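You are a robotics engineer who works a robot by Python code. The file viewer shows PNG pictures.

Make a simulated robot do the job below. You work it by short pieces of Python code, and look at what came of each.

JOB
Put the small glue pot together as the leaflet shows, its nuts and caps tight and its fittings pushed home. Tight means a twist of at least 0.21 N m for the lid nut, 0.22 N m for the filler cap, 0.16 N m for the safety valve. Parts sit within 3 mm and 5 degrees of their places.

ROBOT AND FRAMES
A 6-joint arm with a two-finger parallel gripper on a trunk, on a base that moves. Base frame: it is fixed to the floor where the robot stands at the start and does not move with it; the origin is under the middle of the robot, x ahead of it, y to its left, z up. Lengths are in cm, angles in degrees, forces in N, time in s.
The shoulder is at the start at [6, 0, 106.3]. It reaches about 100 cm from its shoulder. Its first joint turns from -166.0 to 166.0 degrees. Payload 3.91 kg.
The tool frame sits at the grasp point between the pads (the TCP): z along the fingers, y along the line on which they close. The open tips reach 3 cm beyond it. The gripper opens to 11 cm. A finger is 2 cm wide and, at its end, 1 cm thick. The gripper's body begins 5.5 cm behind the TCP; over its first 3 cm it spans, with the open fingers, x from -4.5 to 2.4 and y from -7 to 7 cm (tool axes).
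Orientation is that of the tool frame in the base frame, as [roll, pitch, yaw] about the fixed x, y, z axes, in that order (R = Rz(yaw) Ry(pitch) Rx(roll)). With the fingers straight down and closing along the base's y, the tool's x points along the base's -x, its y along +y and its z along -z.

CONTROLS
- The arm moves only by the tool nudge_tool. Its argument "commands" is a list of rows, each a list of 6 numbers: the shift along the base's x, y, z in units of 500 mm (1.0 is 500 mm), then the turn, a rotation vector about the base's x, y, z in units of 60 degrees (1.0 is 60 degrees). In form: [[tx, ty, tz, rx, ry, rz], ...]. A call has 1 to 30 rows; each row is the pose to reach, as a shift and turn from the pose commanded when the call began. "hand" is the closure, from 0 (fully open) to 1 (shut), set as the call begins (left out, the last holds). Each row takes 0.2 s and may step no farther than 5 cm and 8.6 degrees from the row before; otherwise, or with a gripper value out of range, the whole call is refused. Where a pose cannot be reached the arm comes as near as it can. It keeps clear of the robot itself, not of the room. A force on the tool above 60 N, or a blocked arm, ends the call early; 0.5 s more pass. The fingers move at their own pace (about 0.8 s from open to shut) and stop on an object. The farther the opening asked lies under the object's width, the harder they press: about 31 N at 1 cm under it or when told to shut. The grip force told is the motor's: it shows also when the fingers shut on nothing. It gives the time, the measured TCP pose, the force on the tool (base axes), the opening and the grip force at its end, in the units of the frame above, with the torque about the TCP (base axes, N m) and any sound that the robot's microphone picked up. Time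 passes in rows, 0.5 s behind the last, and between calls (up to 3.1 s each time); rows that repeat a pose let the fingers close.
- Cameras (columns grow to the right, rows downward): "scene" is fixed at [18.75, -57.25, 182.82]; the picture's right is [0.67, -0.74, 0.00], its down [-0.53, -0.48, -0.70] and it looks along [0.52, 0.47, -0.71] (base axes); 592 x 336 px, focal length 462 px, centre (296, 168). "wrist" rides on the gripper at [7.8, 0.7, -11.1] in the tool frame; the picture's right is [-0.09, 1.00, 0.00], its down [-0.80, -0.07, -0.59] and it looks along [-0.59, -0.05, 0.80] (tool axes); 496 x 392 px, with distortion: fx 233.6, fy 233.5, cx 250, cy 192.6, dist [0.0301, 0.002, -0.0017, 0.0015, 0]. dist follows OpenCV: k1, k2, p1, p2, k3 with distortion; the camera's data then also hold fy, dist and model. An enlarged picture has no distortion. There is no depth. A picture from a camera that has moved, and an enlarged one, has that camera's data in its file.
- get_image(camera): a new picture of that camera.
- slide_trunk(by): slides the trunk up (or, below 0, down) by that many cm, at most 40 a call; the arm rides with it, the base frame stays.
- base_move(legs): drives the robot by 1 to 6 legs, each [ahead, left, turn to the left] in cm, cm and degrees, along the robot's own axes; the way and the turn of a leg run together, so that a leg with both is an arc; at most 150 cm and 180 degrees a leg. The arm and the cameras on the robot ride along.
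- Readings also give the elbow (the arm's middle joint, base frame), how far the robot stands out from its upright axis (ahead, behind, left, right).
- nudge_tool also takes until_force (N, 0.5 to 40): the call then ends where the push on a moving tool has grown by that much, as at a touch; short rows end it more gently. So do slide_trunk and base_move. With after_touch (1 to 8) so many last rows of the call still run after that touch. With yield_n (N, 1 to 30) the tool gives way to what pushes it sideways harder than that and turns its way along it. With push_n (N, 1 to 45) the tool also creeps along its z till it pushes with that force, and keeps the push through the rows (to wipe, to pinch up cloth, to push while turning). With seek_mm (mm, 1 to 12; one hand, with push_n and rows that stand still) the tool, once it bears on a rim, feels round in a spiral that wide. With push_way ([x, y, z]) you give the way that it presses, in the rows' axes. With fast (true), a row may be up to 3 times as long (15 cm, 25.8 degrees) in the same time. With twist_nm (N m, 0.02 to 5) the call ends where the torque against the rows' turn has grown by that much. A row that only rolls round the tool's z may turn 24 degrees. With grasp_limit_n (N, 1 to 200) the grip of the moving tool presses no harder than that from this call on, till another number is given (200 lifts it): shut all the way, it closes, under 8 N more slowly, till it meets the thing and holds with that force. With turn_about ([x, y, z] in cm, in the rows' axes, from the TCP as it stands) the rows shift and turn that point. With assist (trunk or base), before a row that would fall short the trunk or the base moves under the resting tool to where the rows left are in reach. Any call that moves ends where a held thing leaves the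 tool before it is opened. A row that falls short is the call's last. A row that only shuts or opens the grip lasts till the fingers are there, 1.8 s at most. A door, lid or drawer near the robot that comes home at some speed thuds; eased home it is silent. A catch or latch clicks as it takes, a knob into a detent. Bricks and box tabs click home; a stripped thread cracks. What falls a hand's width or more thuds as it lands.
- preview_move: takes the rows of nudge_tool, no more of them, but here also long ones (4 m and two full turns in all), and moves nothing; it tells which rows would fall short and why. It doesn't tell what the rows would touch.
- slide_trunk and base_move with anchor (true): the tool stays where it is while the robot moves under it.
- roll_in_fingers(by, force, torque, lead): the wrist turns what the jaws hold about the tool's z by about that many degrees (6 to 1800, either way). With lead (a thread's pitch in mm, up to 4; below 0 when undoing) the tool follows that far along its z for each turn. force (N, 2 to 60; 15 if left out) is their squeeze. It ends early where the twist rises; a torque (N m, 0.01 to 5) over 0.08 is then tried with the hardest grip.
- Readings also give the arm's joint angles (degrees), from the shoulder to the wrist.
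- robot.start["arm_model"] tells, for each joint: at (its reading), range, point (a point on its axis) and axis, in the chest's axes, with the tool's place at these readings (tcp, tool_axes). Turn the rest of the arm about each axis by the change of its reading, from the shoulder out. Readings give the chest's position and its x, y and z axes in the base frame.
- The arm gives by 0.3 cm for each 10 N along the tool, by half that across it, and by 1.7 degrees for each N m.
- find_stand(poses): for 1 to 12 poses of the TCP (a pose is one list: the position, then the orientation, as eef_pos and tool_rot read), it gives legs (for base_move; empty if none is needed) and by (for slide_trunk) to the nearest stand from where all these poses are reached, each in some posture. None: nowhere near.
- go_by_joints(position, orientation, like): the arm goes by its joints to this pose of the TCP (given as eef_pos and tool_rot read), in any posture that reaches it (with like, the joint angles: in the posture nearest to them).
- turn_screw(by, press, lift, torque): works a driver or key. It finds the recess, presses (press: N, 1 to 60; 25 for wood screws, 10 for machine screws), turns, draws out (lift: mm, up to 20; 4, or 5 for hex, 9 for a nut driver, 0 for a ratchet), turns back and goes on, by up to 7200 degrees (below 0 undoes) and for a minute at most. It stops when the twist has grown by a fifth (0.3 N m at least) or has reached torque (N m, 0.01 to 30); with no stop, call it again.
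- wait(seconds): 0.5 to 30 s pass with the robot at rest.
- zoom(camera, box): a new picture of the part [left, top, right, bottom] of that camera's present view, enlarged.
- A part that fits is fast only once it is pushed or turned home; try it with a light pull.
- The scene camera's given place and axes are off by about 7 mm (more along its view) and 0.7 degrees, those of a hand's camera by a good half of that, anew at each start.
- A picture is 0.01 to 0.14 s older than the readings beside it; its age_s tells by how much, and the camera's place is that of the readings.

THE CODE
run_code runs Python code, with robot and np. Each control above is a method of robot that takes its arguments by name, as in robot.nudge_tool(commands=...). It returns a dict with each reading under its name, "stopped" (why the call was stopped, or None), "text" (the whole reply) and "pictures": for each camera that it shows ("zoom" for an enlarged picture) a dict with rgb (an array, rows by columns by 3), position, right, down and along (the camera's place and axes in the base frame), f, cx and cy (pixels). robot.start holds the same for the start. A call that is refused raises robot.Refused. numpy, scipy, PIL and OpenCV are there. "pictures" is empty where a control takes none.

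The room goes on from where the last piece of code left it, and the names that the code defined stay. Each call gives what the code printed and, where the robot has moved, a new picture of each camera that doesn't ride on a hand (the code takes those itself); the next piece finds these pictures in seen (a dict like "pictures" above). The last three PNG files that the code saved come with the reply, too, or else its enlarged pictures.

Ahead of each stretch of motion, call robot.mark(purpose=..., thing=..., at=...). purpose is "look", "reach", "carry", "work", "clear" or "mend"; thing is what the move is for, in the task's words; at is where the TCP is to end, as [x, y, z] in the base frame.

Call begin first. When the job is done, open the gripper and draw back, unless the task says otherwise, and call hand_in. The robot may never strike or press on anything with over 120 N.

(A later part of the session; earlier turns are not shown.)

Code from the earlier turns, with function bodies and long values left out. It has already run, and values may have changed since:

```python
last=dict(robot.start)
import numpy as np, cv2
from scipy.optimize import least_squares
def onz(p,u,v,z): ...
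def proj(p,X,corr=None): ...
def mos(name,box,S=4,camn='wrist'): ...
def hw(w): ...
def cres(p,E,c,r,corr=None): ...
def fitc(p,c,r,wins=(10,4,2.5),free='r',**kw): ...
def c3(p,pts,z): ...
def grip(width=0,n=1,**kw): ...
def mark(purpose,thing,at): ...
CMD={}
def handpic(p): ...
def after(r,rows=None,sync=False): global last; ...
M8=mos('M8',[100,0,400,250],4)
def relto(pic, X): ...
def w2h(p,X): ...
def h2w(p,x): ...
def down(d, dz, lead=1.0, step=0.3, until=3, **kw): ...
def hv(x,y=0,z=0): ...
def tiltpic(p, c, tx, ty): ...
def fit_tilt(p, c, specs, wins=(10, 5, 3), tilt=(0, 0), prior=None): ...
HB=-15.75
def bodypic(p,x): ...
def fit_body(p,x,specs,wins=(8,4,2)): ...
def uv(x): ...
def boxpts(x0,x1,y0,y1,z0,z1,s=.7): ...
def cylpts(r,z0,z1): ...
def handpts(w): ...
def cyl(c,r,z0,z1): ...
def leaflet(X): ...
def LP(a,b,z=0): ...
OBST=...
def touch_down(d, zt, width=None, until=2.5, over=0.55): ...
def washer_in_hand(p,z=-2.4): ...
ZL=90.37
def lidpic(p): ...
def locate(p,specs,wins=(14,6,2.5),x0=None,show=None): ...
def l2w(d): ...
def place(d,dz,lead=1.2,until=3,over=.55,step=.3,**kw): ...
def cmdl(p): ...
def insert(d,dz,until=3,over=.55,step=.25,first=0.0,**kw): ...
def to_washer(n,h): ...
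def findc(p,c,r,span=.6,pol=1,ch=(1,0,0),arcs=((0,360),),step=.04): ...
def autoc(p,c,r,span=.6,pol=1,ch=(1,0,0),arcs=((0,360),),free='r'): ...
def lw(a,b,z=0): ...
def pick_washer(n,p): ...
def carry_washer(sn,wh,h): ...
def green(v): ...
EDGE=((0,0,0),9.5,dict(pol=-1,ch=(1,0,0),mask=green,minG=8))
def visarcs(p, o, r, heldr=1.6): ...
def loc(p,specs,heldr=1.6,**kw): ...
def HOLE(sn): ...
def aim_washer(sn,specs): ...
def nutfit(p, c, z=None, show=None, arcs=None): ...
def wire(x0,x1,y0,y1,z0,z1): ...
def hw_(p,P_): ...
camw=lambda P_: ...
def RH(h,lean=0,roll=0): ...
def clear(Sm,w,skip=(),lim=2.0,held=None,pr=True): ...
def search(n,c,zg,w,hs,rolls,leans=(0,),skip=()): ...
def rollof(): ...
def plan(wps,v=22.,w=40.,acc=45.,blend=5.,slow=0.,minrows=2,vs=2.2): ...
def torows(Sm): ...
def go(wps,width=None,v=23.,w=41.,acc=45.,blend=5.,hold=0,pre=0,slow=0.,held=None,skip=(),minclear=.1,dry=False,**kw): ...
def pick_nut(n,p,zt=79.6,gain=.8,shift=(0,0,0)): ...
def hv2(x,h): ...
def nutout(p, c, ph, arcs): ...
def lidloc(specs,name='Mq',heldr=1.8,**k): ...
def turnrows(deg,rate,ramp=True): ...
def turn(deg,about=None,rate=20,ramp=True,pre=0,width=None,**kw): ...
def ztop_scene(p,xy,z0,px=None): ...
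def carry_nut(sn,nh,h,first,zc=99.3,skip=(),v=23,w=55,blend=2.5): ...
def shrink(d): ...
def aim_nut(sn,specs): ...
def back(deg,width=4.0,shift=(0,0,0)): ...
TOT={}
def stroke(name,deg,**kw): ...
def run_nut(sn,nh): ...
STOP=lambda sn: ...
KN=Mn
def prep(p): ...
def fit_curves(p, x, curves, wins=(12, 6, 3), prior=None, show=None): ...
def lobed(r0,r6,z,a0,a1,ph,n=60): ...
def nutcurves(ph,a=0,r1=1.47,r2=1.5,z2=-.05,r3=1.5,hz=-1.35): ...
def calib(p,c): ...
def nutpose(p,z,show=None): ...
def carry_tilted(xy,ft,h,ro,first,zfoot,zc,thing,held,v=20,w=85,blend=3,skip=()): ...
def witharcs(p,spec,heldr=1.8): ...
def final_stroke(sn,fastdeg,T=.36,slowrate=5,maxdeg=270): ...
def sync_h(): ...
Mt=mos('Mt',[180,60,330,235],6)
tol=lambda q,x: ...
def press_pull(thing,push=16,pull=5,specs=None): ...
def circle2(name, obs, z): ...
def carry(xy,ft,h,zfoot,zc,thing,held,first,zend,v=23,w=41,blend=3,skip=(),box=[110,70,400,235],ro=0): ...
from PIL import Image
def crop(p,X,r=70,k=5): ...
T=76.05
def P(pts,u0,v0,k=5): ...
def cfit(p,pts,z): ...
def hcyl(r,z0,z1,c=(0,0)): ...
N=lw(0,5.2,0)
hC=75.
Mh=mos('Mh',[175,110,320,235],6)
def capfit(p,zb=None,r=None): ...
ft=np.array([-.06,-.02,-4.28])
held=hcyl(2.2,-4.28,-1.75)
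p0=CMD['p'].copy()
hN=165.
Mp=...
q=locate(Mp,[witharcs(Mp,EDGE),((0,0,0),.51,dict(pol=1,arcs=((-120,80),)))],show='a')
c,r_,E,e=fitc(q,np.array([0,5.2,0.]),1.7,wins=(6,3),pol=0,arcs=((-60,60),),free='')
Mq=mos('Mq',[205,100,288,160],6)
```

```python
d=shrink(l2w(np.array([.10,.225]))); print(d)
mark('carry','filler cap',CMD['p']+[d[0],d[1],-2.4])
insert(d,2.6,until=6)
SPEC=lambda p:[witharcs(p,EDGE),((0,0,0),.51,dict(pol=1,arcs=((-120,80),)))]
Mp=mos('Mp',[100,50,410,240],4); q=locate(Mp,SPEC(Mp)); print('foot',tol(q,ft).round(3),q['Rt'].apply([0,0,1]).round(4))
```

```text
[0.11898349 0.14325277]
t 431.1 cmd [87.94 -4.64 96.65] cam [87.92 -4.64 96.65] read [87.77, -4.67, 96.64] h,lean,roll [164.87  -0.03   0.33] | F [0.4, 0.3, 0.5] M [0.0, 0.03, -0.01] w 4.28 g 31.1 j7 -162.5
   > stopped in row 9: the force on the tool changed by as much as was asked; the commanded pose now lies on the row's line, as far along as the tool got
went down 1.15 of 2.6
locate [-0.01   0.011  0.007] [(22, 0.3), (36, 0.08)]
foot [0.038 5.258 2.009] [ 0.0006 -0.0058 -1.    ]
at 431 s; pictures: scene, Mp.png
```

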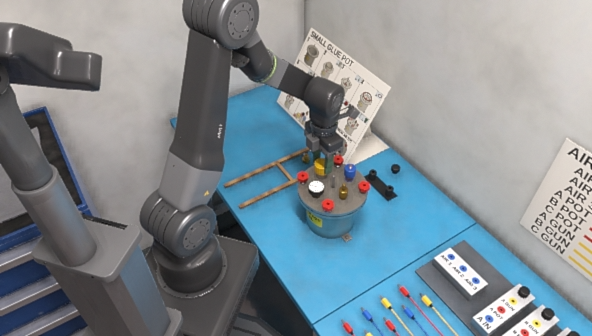

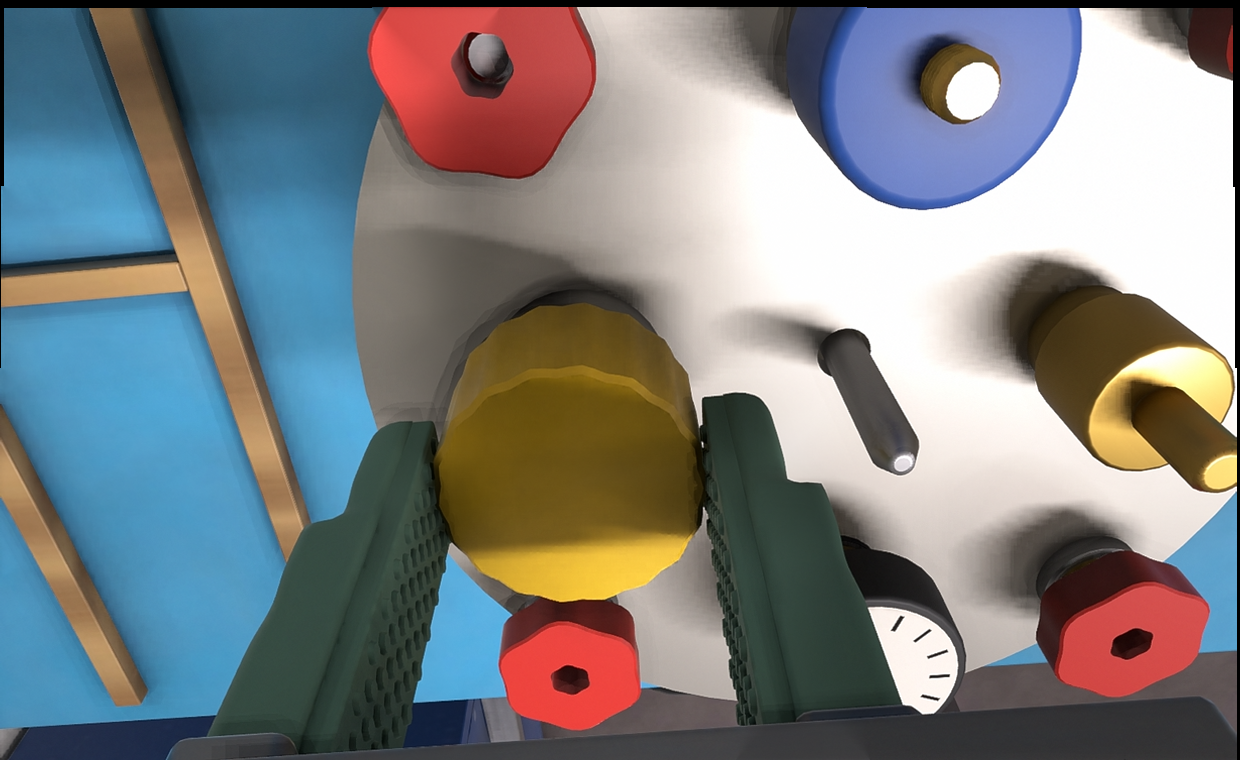

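```python
ft=np.array([-.085,-.017,-4.29]); d=l2w(np.array([-.064,-.055]))[:2]*.8
insert(d,1.45,until=6,first=-.03)
Mp=mos('Mp',[100,50,410,240],4); q=locate(Mp,SPEC(Mp)); print('foot',tol(q,ft).round(3),q['Rt'].apply([0,0,1]).round(4))
```

```text
t 433.2 cmd [87.88 -4.66 95.64] cam [87.77 -4.77 95.59] read [87.85, -4.62, 95.74] h,lean,roll [164.91  -0.03   0.3 ] | F [-1.4, -0.5, -0.4] M [0.01, -0.04, 0.03] w 4.28 g 31.2 j7 -162.6
   > stopped in row 8: the force on the tool changed by as much as was asked; the commanded pose now lies on the row's line, as far along as the tool got
went down 1.01 of 1.45
locate [0.057 0.121 0.168] [(19, 0.29), (36, 0.11)]
foot [0.022 5.202 1.1  ] [ 0.0007 -0.0053 -1.    ]
at 433 s; pictures: scene, Mp.png
```

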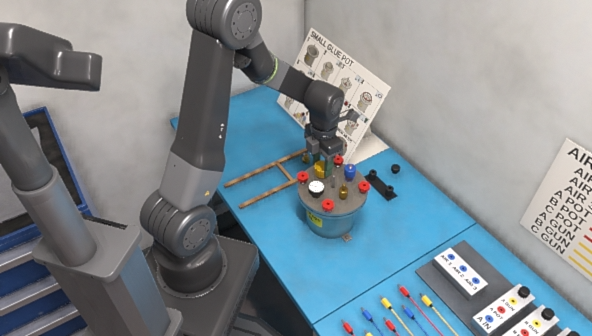

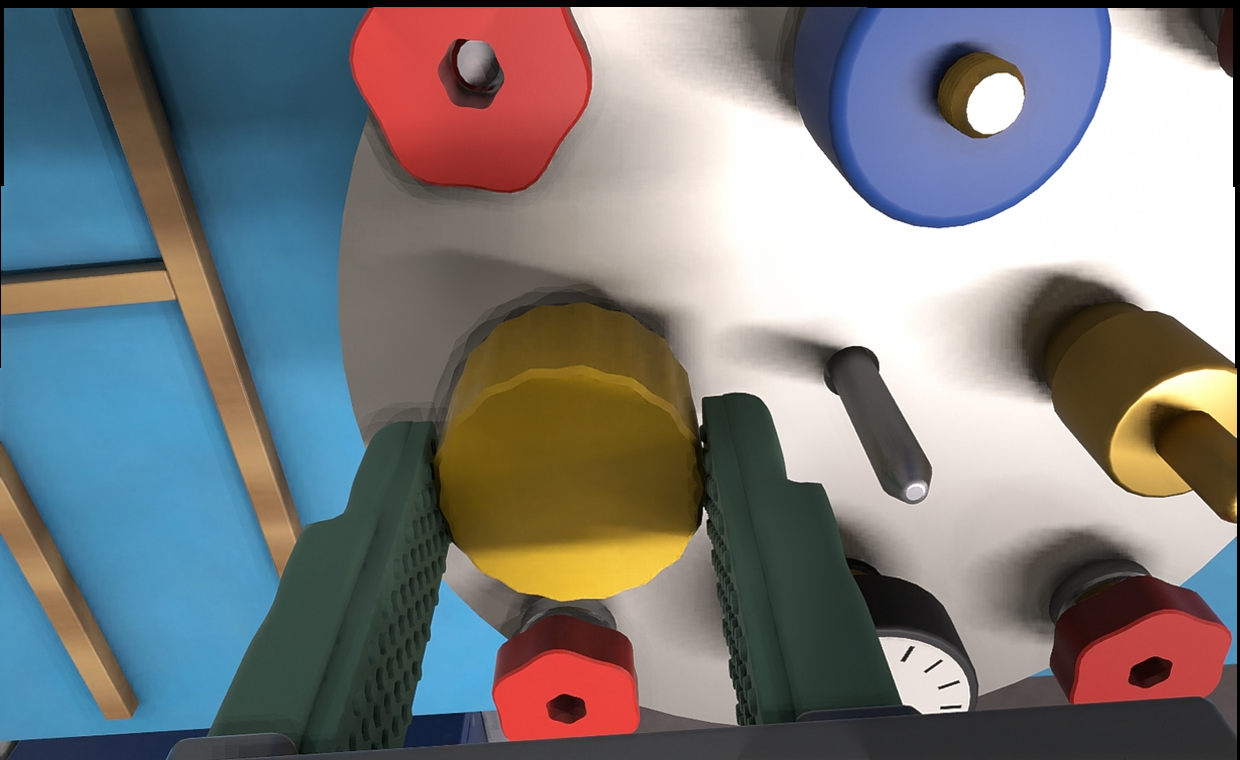

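```python
print(TOT); print(np.round(np.array(turnrows(-330,20))[:,5]*60,1))
```

```text
{'S4': np.float64(1109.945154285946), 'S1': np.float64(1105.636832220024), 'S3': np.float64(1098.4505358788945)}
[ -10.  -30.  -50.  -70.  -90. -110. -130. -150. -170. -190. -210. -230. -250. -270. -290. -310. -330.]
at 433 s; pictures: none, as the robot has not moved
```

```python
mark('work','filler cap',CMD['p']-[0,0,.4])
r=stroke('cap',330,about=ft[:2],rate=18,twist_nm=.14,push_n=4)
Mp=mos('Mp',[100,50,410,240],4)
```

```text
t 437.5 cmd [87.84 -4.73 95.41] cam [87.89 -4.74 95.4 ] read [87.7, -4.71, 95.43] h,lean,roll [-165.22   -0.03    0.38] | F [-1.2, -0.5, 1.1] M [-0.05, 0.0, 0.05] w 4.28 g 31.2 j7 167.7
turned -330.2 sank 0.19
total 330
at 438 s; pictures: scene, Mp.png
```

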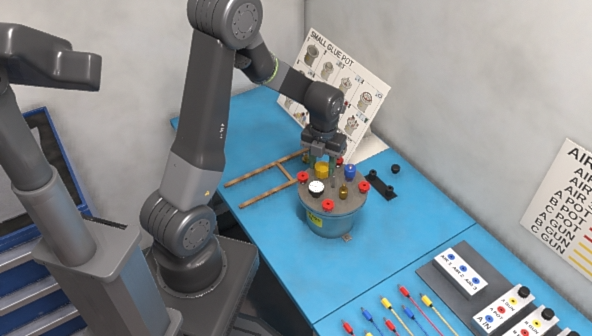

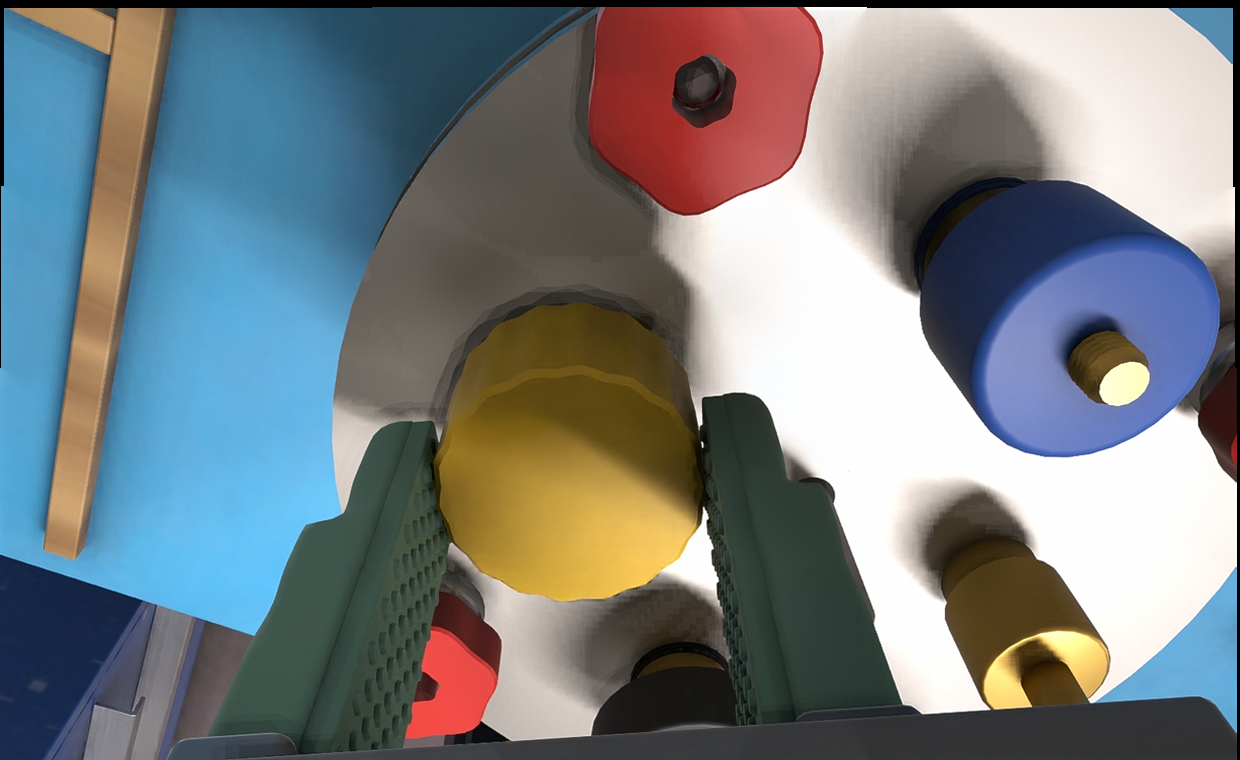

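```python
RSP=((5.5,-.015,5.14),.3,dict(pol=-1,ch=(0,1,1)))
q=locate(Mp,[witharcs(Mp,EDGE),RSP]); print('foot',tol(q,ft).round(3))
back(300,width=5.0,shift=hv(ft[0],ft[1])*.8)
r=stroke('cap',300,rate=18,pre=1,width=0,twist_nm=.14,push_n=4)
Mp=mos('Mp',[100,50,410,240],4)
```

```text
locate [-0.031  0.019  0.012] [(22, 0.35), (72, 0.13)]
foot [0.036 5.2   0.754]
t 441.7 cmd [87.9  -4.7  95.41] cam [88.   -4.73 95.51] read [87.86, -4.76, 95.4] h,lean,roll [135.13  -0.16   0.13] | F [0.5, 0.5, 0.0] M [-0.04, -0.02, 0.03] w 4.95 g 0.0 j7 -132.8
t 446.7 cmd [87.94 -4.7  95.03] cam [87.99 -4.73 95.05] read [87.81, -4.64, 94.99] h,lean,roll [-165.02    0.21   -0.02] | F [-1.0, -2.0, 3.0] M [0.19, 0.11, 0.01] w 4.25 g 30.9 j7 167.0
turned -299.8 sank 0.46
total 630
at 447 s; pictures: scene, Mp.png
```

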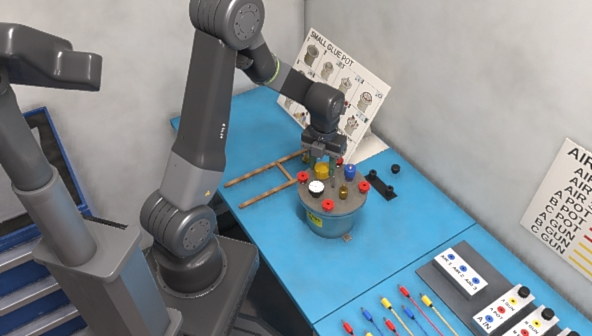

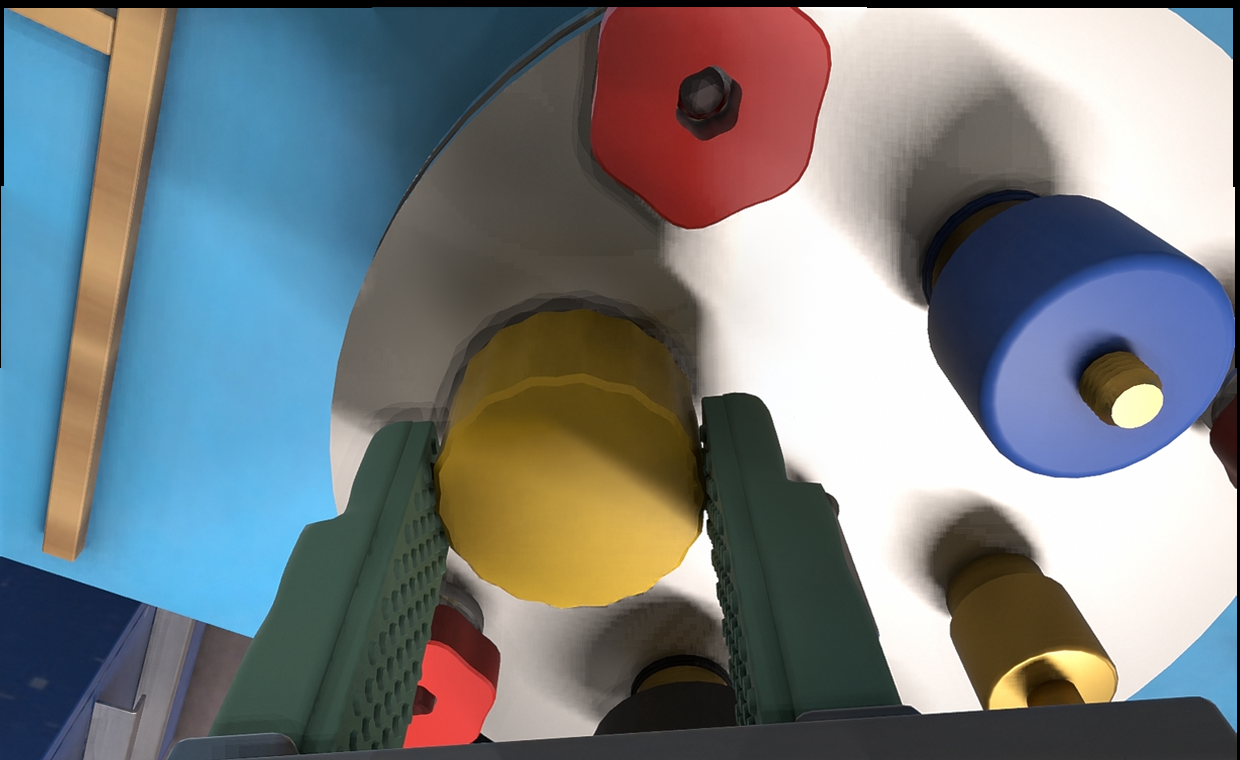

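```python
q=locate(Mp,[witharcs(Mp,EDGE),RSP]); x=capfit(Mp,r=2.155); print('foot',tol(q,x[:3]).round(3),'tool',q['tool'].round(3))
print(last['text'])
Sx=mos('Sx',[295,150,393,225],6,'scene'); Image.fromarray(Sx['rgb']).resize((1176,900),Image.LANCZOS).save('Sx.png')
```

```text
locate [-0.052  0.01   0.015] [(21, 0.39), (72, 0.12)]
cap [-0.008 -0.013 -4.196 -1.686  2.155] 9.0 38 40 36 0.0037
foot [0.012 5.207 0.497] tool [0.026 5.199 4.693]
time: 446.7
eef_pos: [87.81, -4.64, 94.99]
tool_rot: [-180.0, 0.0, 15.0]
ft_force: [-1.0, -2.0, 3.0]
moment: [0.19, 0.11, 0.01]
gripper_width: 4.25
grasp_force: 30.9
joint angles: [22.9, 34.4, 0.0, 100.8, -0.1, 44.8, 167.0]
elbow: [65.67, 1.05, 144.68]
joints allow a turn about the tool's z of: [0.0, -340.0]
trunk travel left (down, up): [-47.8, 6.2]
robot x, y, heading: [39.87, -2.16, 25.0]
stands out: [52.4, 28.0, 28.0, 28.3]
chest position: [40.12, -2.11, 106.34]
chest axes: [[0.9076, 0.4199, -0.0006], [-0.4199, 0.9076, 0.0009], [0.001, -0.0006, 1.0]]
at 447 s; pictures: Sx.png
```

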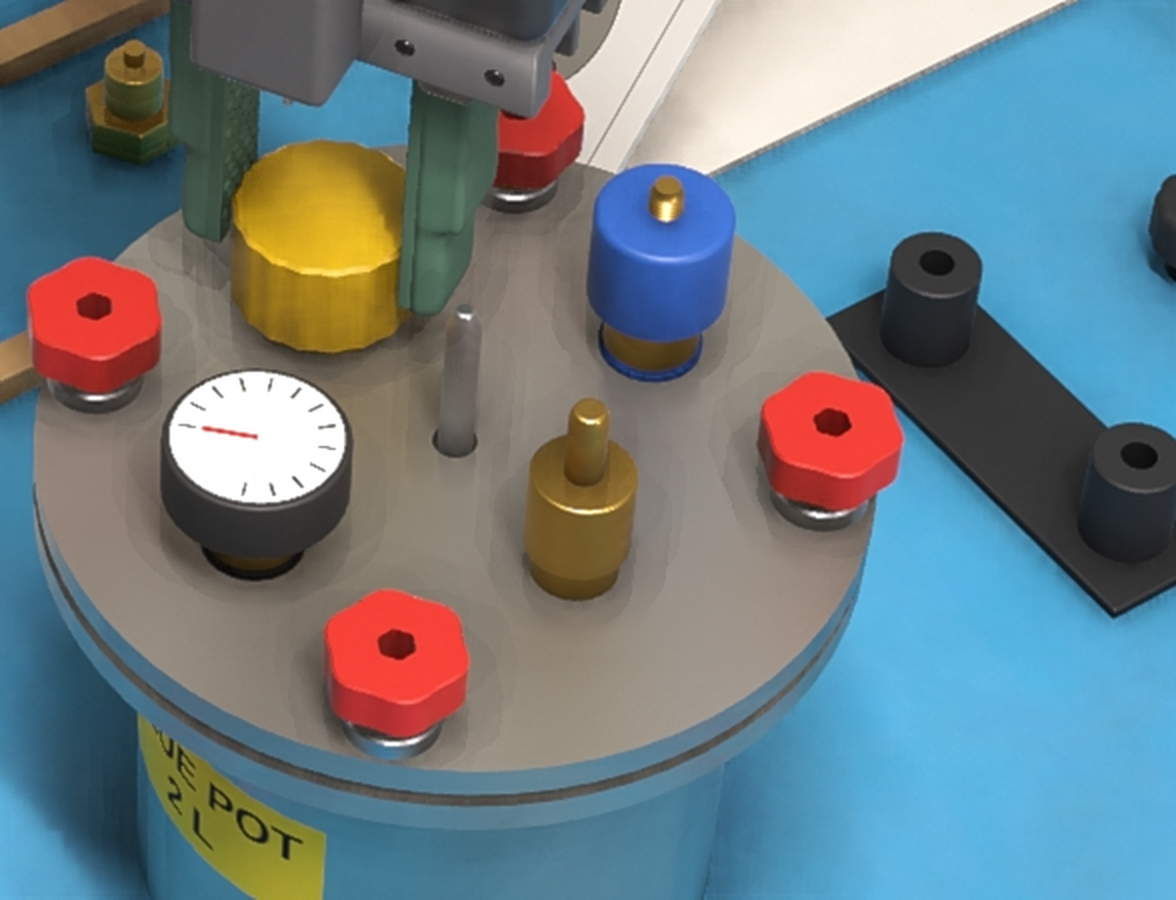

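```python
back(300,width=4.95)
r=final_stroke('cap',55,T=.33,slowrate=5)
print(r['text'][-260:])
Mp=mos('Mp',[100,50,410,240],4)
```

```text
t 450.8 cmd [87.94 -4.7  95.03] cam [87.92 -4.77 94.93] read [87.78, -4.74, 94.89] h,lean,roll [135.02  -0.02   0.48] | F [-0.1, 0.1, 0.7] M [0.02, 0.0, 0.0] w 4.97 g 0.0 j7 -132.7
t 454.3 cmd [87.89 -4.73 94.84] cam [87.92 -4.73 94.84] read [87.8, -4.73, 94.85] h,lean,roll [36.55 -0.4   0.4 ] | F [2.3, -1.8, 0.4] M [-0.21, -0.01, -0.29] w 4.3 g 30.9 j7 -34.9
   > stopped in row 14: the torque grew by the amount asked; the commanded pose is now the measured one
total 728
stands out: [50.7, 28.0, 28.0, 28.5]
chest position: [40.15, -2.07, 106.34]
chest axes: [[0.9075, 0.42, -0.001], [-0.42, 0.9075, 0.0007], [0.0012, -0.0002, 1.0]]
stopped in row 14: the torque grew by the amount asked; the commanded pose is now the measured one
at 454 s; pictures: scene, Mp.png
```

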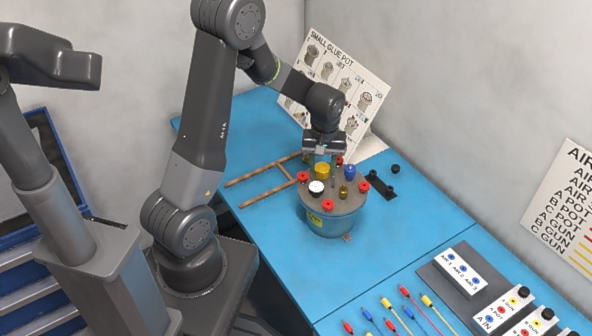

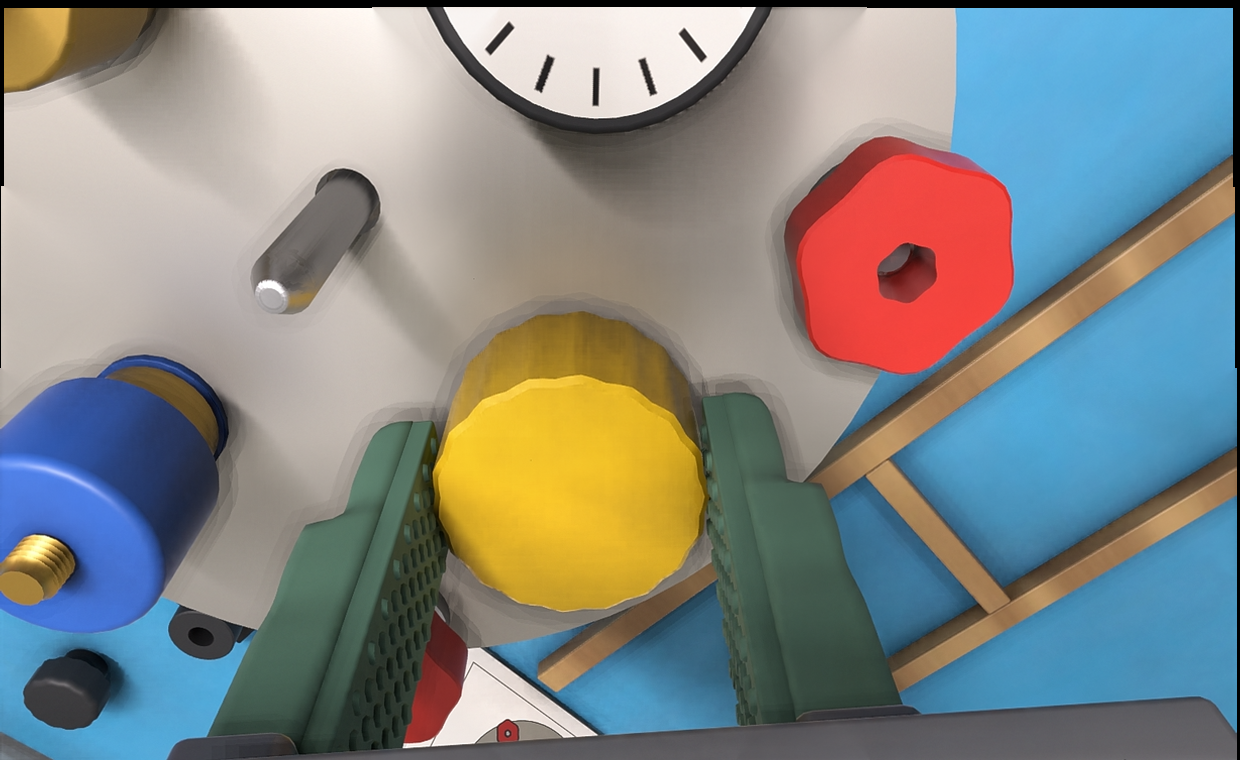

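```python
q=locate(Mp,[witharcs(Mp,EDGE),((0,0,0),.51,dict(pol=1,arcs=((80,260),)))]); x=capfit(Mp,r=2.155); print('foot',tol(q,x[:3]).round(3),'rod',onz(q,271,296,4.33).round(3))
SK=mos('SK',[380,152,412,184],6,'scene'); SV=mos('SV',[290,142,322,174],6,'scene')
print(SK['rgb'].shape)
im=Image.new('RGB',(1536,768)); im.paste(Image.fromarray(SK['rgb']).resize((768,768),Image.LANCZOS),(0,0)); im.paste(Image.fromarray(SV['rgb']).resize((768,768),Image.LANCZOS),(768,0)); im.save('a.png')
K0=np.array([114.8,-13.2,77.5])
im=Image.new('RGB',(1800,600))
for i,p in enumerate([KN,Mt,M8]):
    print(np.round(proj(p,K0)),p['position'].round(1)); im.paste(crop(p,K0,100,3),(600*i,0))
im.save('b.png')
Wk=mos('Wk',[95,200,150,245],6); Image.fromarray(Wk['rgb']).resize((990,810),Image.LANCZOS).save('c.png')
```

```text
locate [0.004 0.046 0.134] [(12, 0.13), (36, 0.11)]
cap [-0.025 -0.016 -4.027 -1.588  2.155] 9.7 38 43 36 0.0047
foot [-0.027  5.178  0.579] rod [-0.015 -0.026  4.33 ]
(192, 192, 3)
[749. 221.] [108.8 -13.8  93.9]
[701. 547.] [ 98.4 -14.7 107.8]
[337. 342.] [105.3 -16.6 108.9]
at 454 s; pictures: b.png, Wk.png, c.png
```

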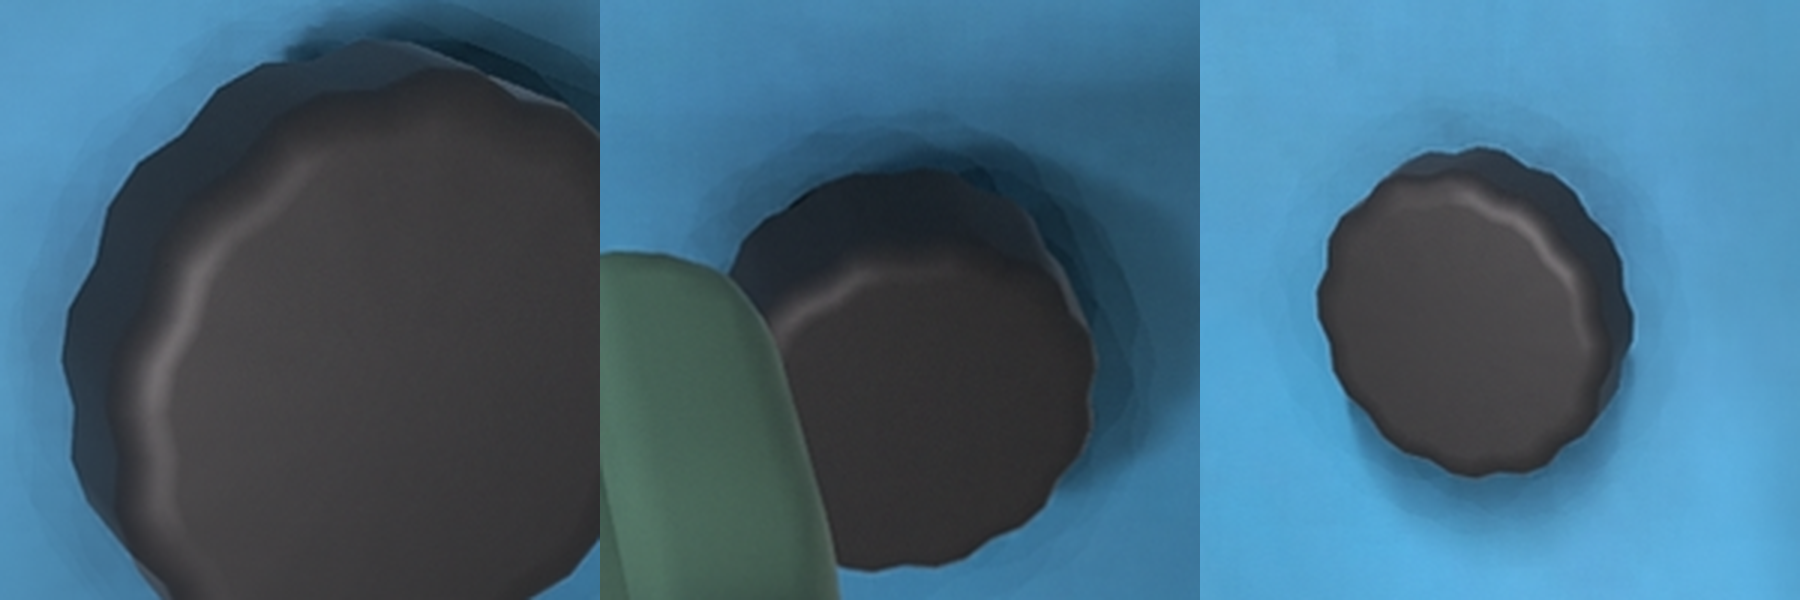

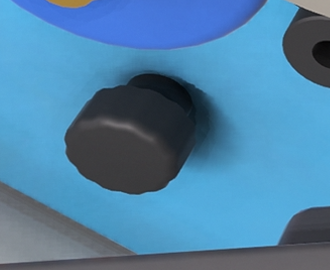

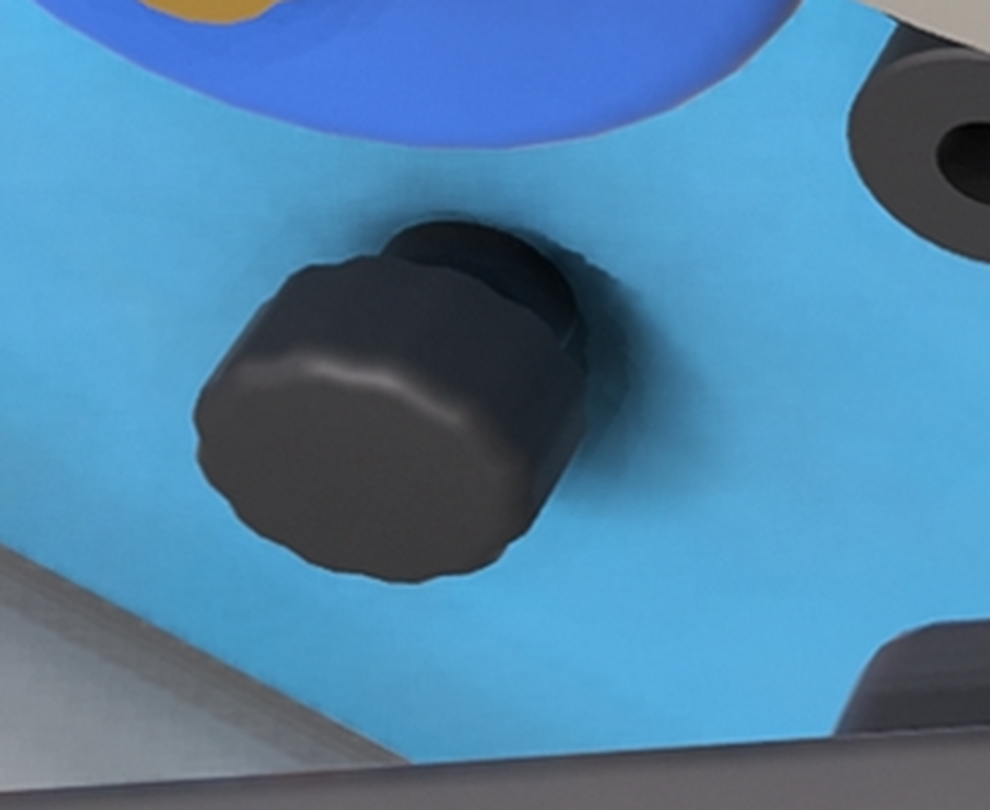

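```python
obs=[]
for p in (KN,Mt,M8,Wk):
    d=np.array([114.8,-13.2])-p['position'][:2]; az=np.degrees(np.arctan2(d[1],d[0]))
    c0=findc(p,np.array([114.8,-13.2,78.6]),1.5,.9,1,(0,0,1),((az-75,az+75),))
    c,r_,E,e=fitc(p,c0,1.5,wins=(6,4),pol=1,ch=(0,0,1),arcs=((az-75,az+75),)); print(c.round(2),round(r_,3),len(E),round(e,2)); obs.append((p,E))
s=least_squares(lambda x:np.concatenate([cres(p,E,x[:3],x[3])/np.sqrt(len(E)) for p,E in obs]),[114.8,-13.2,78.6,1.5],loss='soft_l1',f_scale=.2); print(s.x.round(3)); ck=s.x[:3]
print('foot',cfit(Wk,P([(385,250),(415,226),(460,222),(530,248),(578,315)],0,0,3),T))
for z in (77,77.3,77.6): print('skirt',cfit(Wk,P([(290,275),(365,256),(450,270),(530,315),(583,385)],0,0,3),z))
print(uv(ck))
for h in (HB,HB+15,HB+30,HB-15,HB-30,HB-45):
    print(h,end=' '); clear([np.r_[ck[:2],z,h,0,0] for z in np.arange(80.2,100,1.)],4.8,skip=('knob',),lim=3)
```

```text
[114.98 -13.28  78.6 ] 1.51 44 1.48
[115.14 -13.42  78.6 ] 1.389 34 0.63
[114.95 -13.24  78.6 ] 1.44 42 0.55
[114.83 -13.29  78.6 ] 1.383 48 0.55
[115.111 -13.297  78.281   1.514]
foot (array([115.02, -13.32,  76.05]), 0.89)
skirt (array([115.24, -13.38,  77.  ]), 1.47)
skirt (array([114.88, -13.33,  77.3 ]), 1.45)
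skirt (array([114.52, -13.27,  77.6 ]), 1.44)
[114.4   18.45]
-15.75 clear {('body', 'wall'): (2.4, [115.1, -13.3, 80.2]), ('wrist', 'wall'): (1.3, [115.1, -13.3, 80.2])}
-0.75 clear {('body', 'wall'): (2.11, [115.1, -13.3, 80.2]), ('wrist', 'wall'): (1.31, [115.1, -13.3, 80.2])}
14.25 clear {('body', 'wall'): (2.02, [115.1, -13.3, 80.2]), ('wrist', 'wall'): (1.31, [115.1, -13.3, 99.2])}
-30.75 clear {('body', 'wall'): (2.11, [115.1, -13.3, 80.2]), ('wrist', 'wall'): (1.31, [115.1, -13.3, 80.2])}
-45.75 clear {('body', 'wall'): (2.02, [115.1, -13.3, 80.2]), ('wrist', 'wall'): (1.31, [115.1, -13.3, 99.2])}
-60.75 clear {('body', 'wall'): (1.24, [115.1, -13.3, 80.2]), ('cam', 'leaflet'): (1.44, [115.1, -13.3, 80.2]), ('wrist', 'wall'): (1.3, [115.1, -13.3, 80.2])}
at 454 s; pictures: none, as the robot has not moved
```

```python
for u,v in P([(0,548),(410,760),(0,612),(290,768)],0,0,3): print(uv(onz(Wk,u,v,T)), uv(onz(Wk,u,v,0)))
HP=handpts(4.8)
for k,v in HP.items(): print(k,v.min(0).round(1),v.max(0).round(1))
print(OBST['wall'](np.array([[115.05,-13.3,90.]])))
Sx=mos('Sx',[280,60,440,200],4,'scene'); Image.fromarray(Sx['rgb']).resize((1280,1120),Image.LANCZOS).save('Sx.png')
```

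```text
[120.85  16.86] [224.8   24.54]
[120.77  21.19] [224.51  39.92]
[121.73  17.28] [227.91  26.01]
[121.78  20.39] [228.11  37.1 ]
body [-2.4 -5.6  5.5] [ 4.5  5.6 10.1]
cam [-10.7  -0.5   9.9] [-3.   3.1 13.7]
wrist [-5.6 -5.6 10. ] [ 5.6  5.6 25. ]
fing [-1.  -4.2 -3. ] [1.  4.2 5.5]
[6.95936706]
at 454 s; pictures: Sx.png
```

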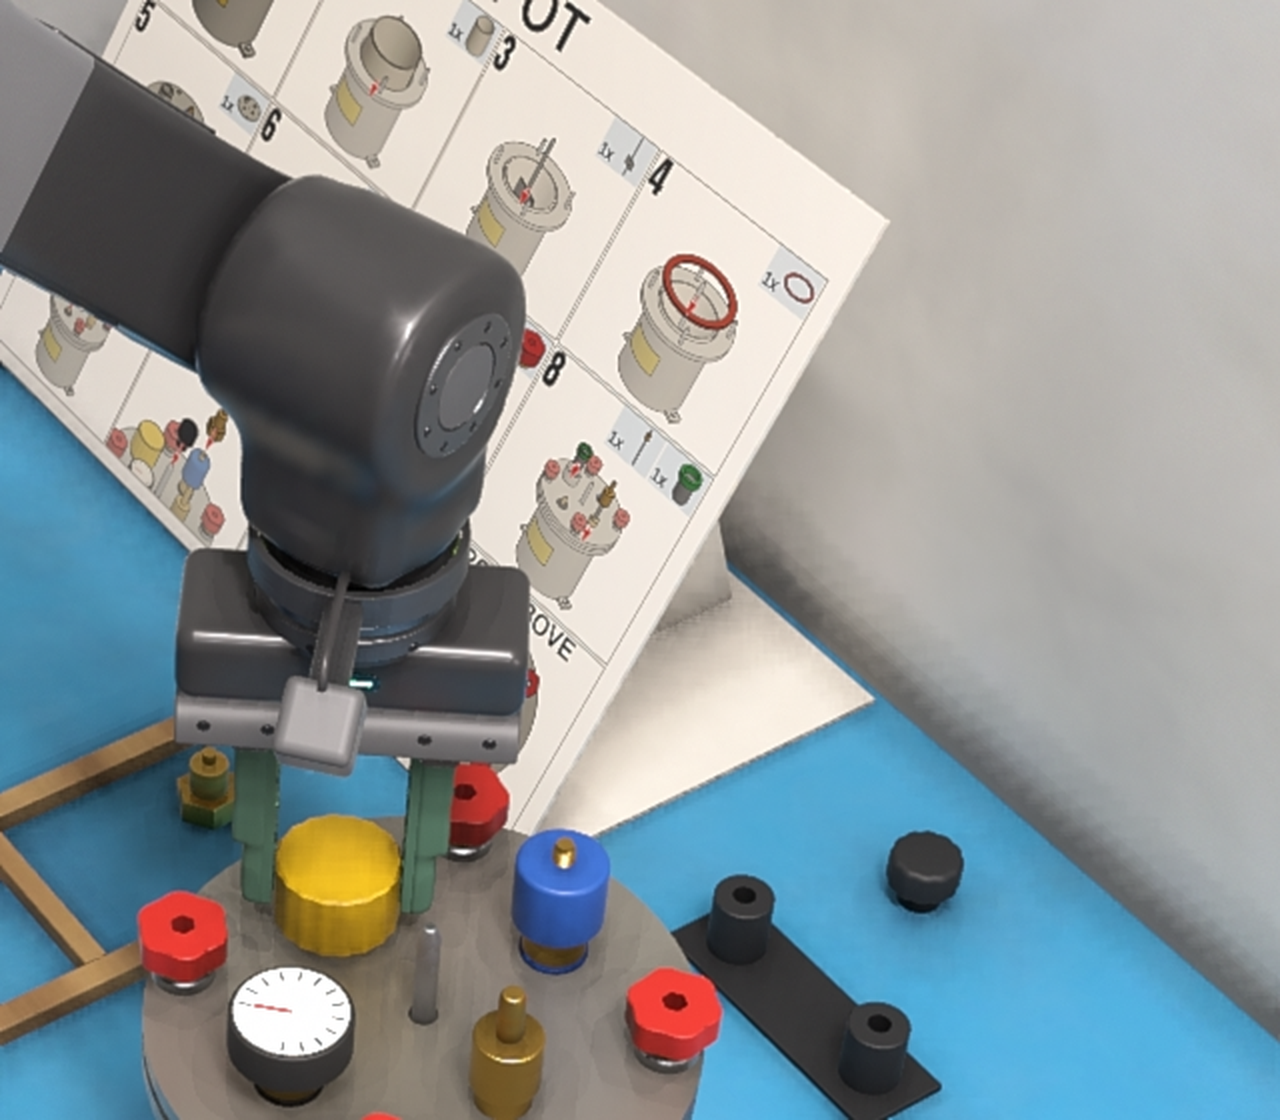

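```python
K=np.array([115.05,-13.3]); OBST['knob']=cyl(K,1.5,T,78.5); OBST['capM']=cyl(N[:2],2.22,ZL,ZL+3.0); p0=CMD['p'].copy(); h0=CMD['h']
mark('reach','knob',[K[0],K[1],80.2])
W=[(p0[0],p0[1],97.0,h0),(p0[0]+1,p0[1]-.3,100.5,h0-4),(K[0]-5,K[1]+1.4,99,HB+5),(K[0]-.15,K[1],88,HB),(K[0]-.1,K[1],83.3,HB)]
go(W,width=4.85,pre=2,blend=[1,2,7,2],slow=1.0,skip=('capM','neck','strainer'))
Mg=mos('Mg',[175,100,320,220],6)
```

```text
clear {('fing', 'nS3'): (0.94, [87.9, -4.7, 95.1]), ('wrist', 'wall'): (1.46, [115.0, -13.3, 83.3])}
t 458.9 cmd [114.95 -13.3   83.3 ] cam [114.95 -13.24  83.29] read [114.84, -13.29, 83.2] h,lean,roll [-15.36   0.11  -0.15] | F [-0.4, -0.3, -0.1] M [-0.01, 0.01, 0.05] w 4.89 g 0.2 j7 9.5
at 459 s; pictures: scene, Mg.png
```

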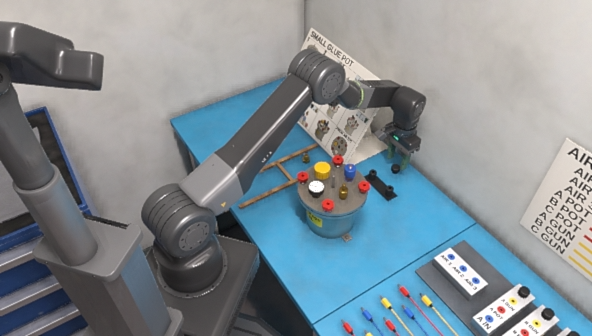

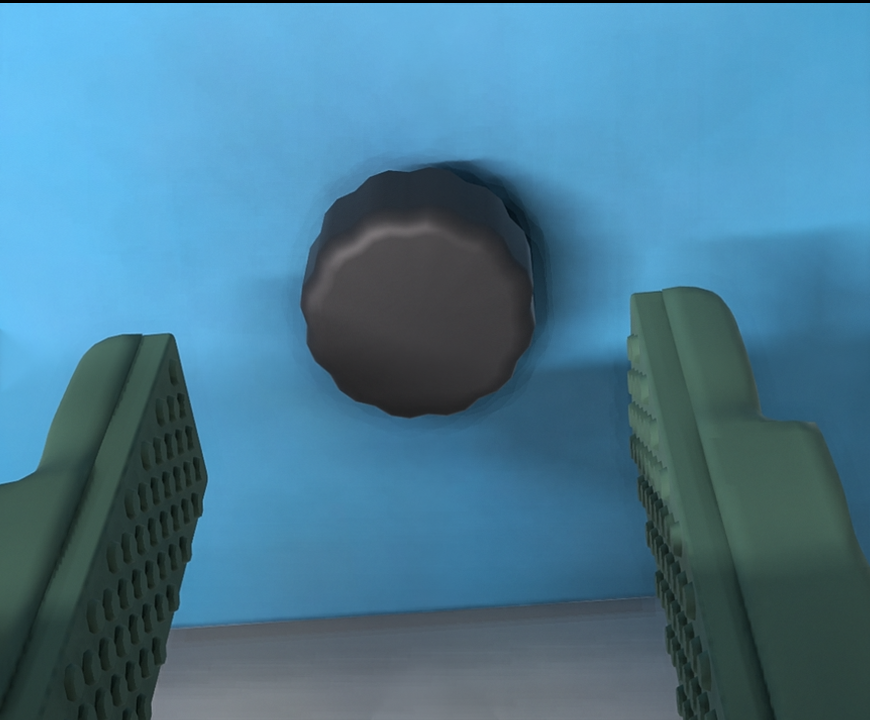

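```python
for z in (78.2,78.4,78.6):
    c,r_=c3(Mg,[(302,305),(420,416),(535,320)],z); c,r_,Et,e=fitc(Mg,c,r_,wins=(5,4),pol=1,ch=(0,0,1),arcs=((HB-100,HB+85),)); print('top',c.round(3),round(r_,3),len(Et),e)
for z in (76.9,77.1,77.3):
    c,r_=c3(Mg,[(325,215),(400,171),(480,186)],z); c,r_,Eb,e=fitc(Mg,c,r_,wins=(5,4),pol=1,ch=(0,0,1),arcs=((HB+175,HB+250),)); print('skirt',c.round(3),round(r_,3),len(Eb),e)
obs2=obs+[(Mg,Et)]
s=least_squares(lambda x:np.concatenate([cres(p,E,x[:3],x[3])/np.sqrt(len(E)) for p,E in obs2]),[114.8,-13.2,78.6,1.5],loss='soft_l1',f_scale=.2); print(s.x.round(3)); ck=s.x[:3]
X=np.array([onz(Mg,u,v,78.4) for u,v in Et])[:,:2]; cc_=np.array(cfit(Mg,Et,78.4)[0][:2]); X-=cc_; a=np.arctan2(X[:,1],X[:,0]); rr=np.linalg.norm(X,axis=1)
for n in (10,12,14,16):
    z=np.mean((rr-rr.mean())*np.exp(1j*n*a)); print(n,round(abs(z)*2,3),round(np.degrees(np.angle(z))/n,1))
```

```text
top [115.123 -13.292  78.2  ] 1.466 43 0.9048596333692546
top [115.029 -13.25   78.4  ] 1.447 43 0.9048596740421138
top [114.936 -13.207  78.6  ] 1.429 43 0.9048596734826653
skirt [114.908 -13.379  76.9  ] 1.242 17 0.9227341007823047
skirt [114.824 -13.338  77.1  ] 1.228 17 0.922734065964191
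skirt [114.74  -13.298  77.3  ] 1.213 17 0.9227340209811183
[115.113 -13.276  78.326   1.453]
10 0.002 3.0
12 0.011 -1.2
14 0.002 -7.5
16 0.003 -6.3
at 459 s; pictures: none, as the robot has not moved
```

```python
t=relto(Mg,np.array([115.05,-13.26,78.35])); OBST.pop('knob')
mark('reach','knob',[t[0],t[1],80.2])
go([(t[0],t[1],82.2,HB),(t[0],t[1],80.2,HB)],blend=.8,v=10,slow=.5)
grip(0)
Mh=mos('Mh',[190,120,305,230],6)
```

```text
clear {('wrist', 'wall'): (1.35, [115.1, -13.3, 81.1])}
t 460.1 cmd [115.05 -13.32  80.2 ] cam [115.07 -13.46  80.23] read [114.88, -13.44, 80.11] h,lean,roll [-15.26   0.2   -0.16] | F [0.2, -0.3, 1.0] M [-0.02, 0.0, -0.01] w 4.89 g 0.0 j7 9.5
t 461.6 cmd [115.05 -13.32  80.2 ] cam [115.02 -13.25  80.24] read [114.83, -13.4, 80.14] h,lean,roll [-15.27  -0.17  -0.14] | F [-0.9, 0.4, 1.6] M [-0.04, -0.02, -0.01] w 2.84 g 30.8 j7 9.5
   > mean force: [-0.14, 0.07, -0.09]
at 462 s; pictures: scene, Mh.png
```

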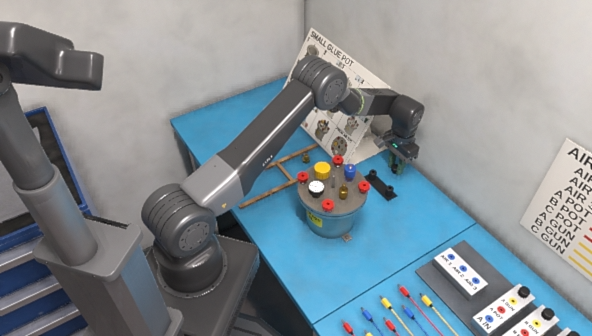

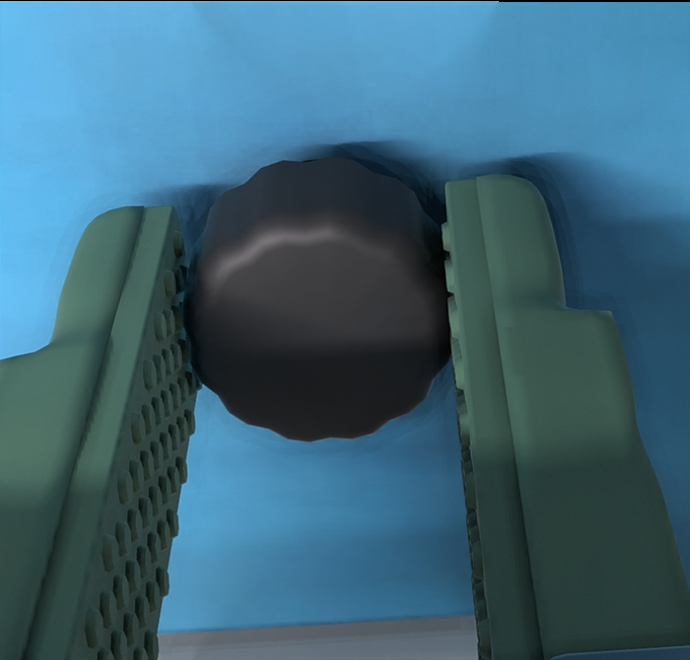

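```python
def knobfit(p,z=-1.89):
    h=handpic(p); c,r_,E,e=fitc(h,np.array([0,0,z]),1.45,wins=(12,5,4),pol=1,ch=(0,0,1),arcs=((-58,58),),free=''); print('knob',c.round(3),len(E),round(e,2)); return c,E
for z in (-1.75,-1.89,-2.0): c,E=knobfit(Mh,z)
c,E=knobfit(Mh)
h=handpic(Mh); s=least_squares(lambda x:cres(h,E,np.array([x[0],x[1],-1.89]),x[2]),[0,0,1.45]); print(s.x)
# same arc from the hover picture, for the radius
hg=handpic(Mg); cg_=w2h(Mg,[115.05,-13.26,78.35]); print(cg_); c2,r2,E2,e=fitc(hg,cg_,1.45,wins=(6,4),pol=1,ch=(0,0,1),arcs=((-58,58),),free=''); print(c2)
for z in (-3.0,-3.2,-3.4):
    c3_,r3,E3,e=fitc(h,np.array([0,0,z]),1.47,wins=(14,5,4),pol=1,ch=(0,0,1),arcs=((170,235),),free=''); print(c3_.round(3),len(E3),round(e,2))
```

```text
knob [ 0.051 -0.017 -1.75 ] 27 1.08
knob [ 0.16  -0.031 -1.89 ] 25 0.85
knob [ 0.244 -0.043 -2.   ] 28 1.16
knob [ 0.16  -0.031 -1.89 ] 25 0.85
[ 0.16927624 -0.03072281  1.43908731]
[ 0.09123989  0.02487669 -4.93744186]
[ 0.09632618  0.02422498 -4.93744186]
[ 0.102 -0.075 -3.   ] 12 0.87
[ 0.048 -0.109 -3.2  ] 9 1.92
[ 0.141 -0.017 -3.4  ] 9 0.89
at 462 s; pictures: none, as the robot has not moved
```

```python
ft=np.array([.09,-.02,-4.19]); held=np.r_[hcyl(1.5,-3.1,-1.75),hcyl(.9,-4.19,-3.1)]; p0=CMD['p'].copy()
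Mp=carry(lw(0,-.015,0),ft,HB,ZL+4.7,101.8,'knob',held,[(p0[0]-.1,p0[1],84,HB),(p0[0]-9,p0[1]+1.2,101.8,HB)],ZL+7.3,blend=[2,8,2.0],skip=('rod',),box=[100,50,410,240])
```

```text
clear {('wrist', 'wall'): (1.36, [115.0, -13.3, 80.5])}
t 465.1 cmd [86.38 -9.75 99.26] cam [86.37 -9.94 99.33] read [86.22, -9.83, 99.38] h,lean,roll [-15.38  -0.11  -0.18] | F [0.9, 0.2, 0.2] M [-0.01, 0.05, 0.0] w 2.84 g 30.9 j7 10.3
at 465 s; pictures: scene, Mp.png
```

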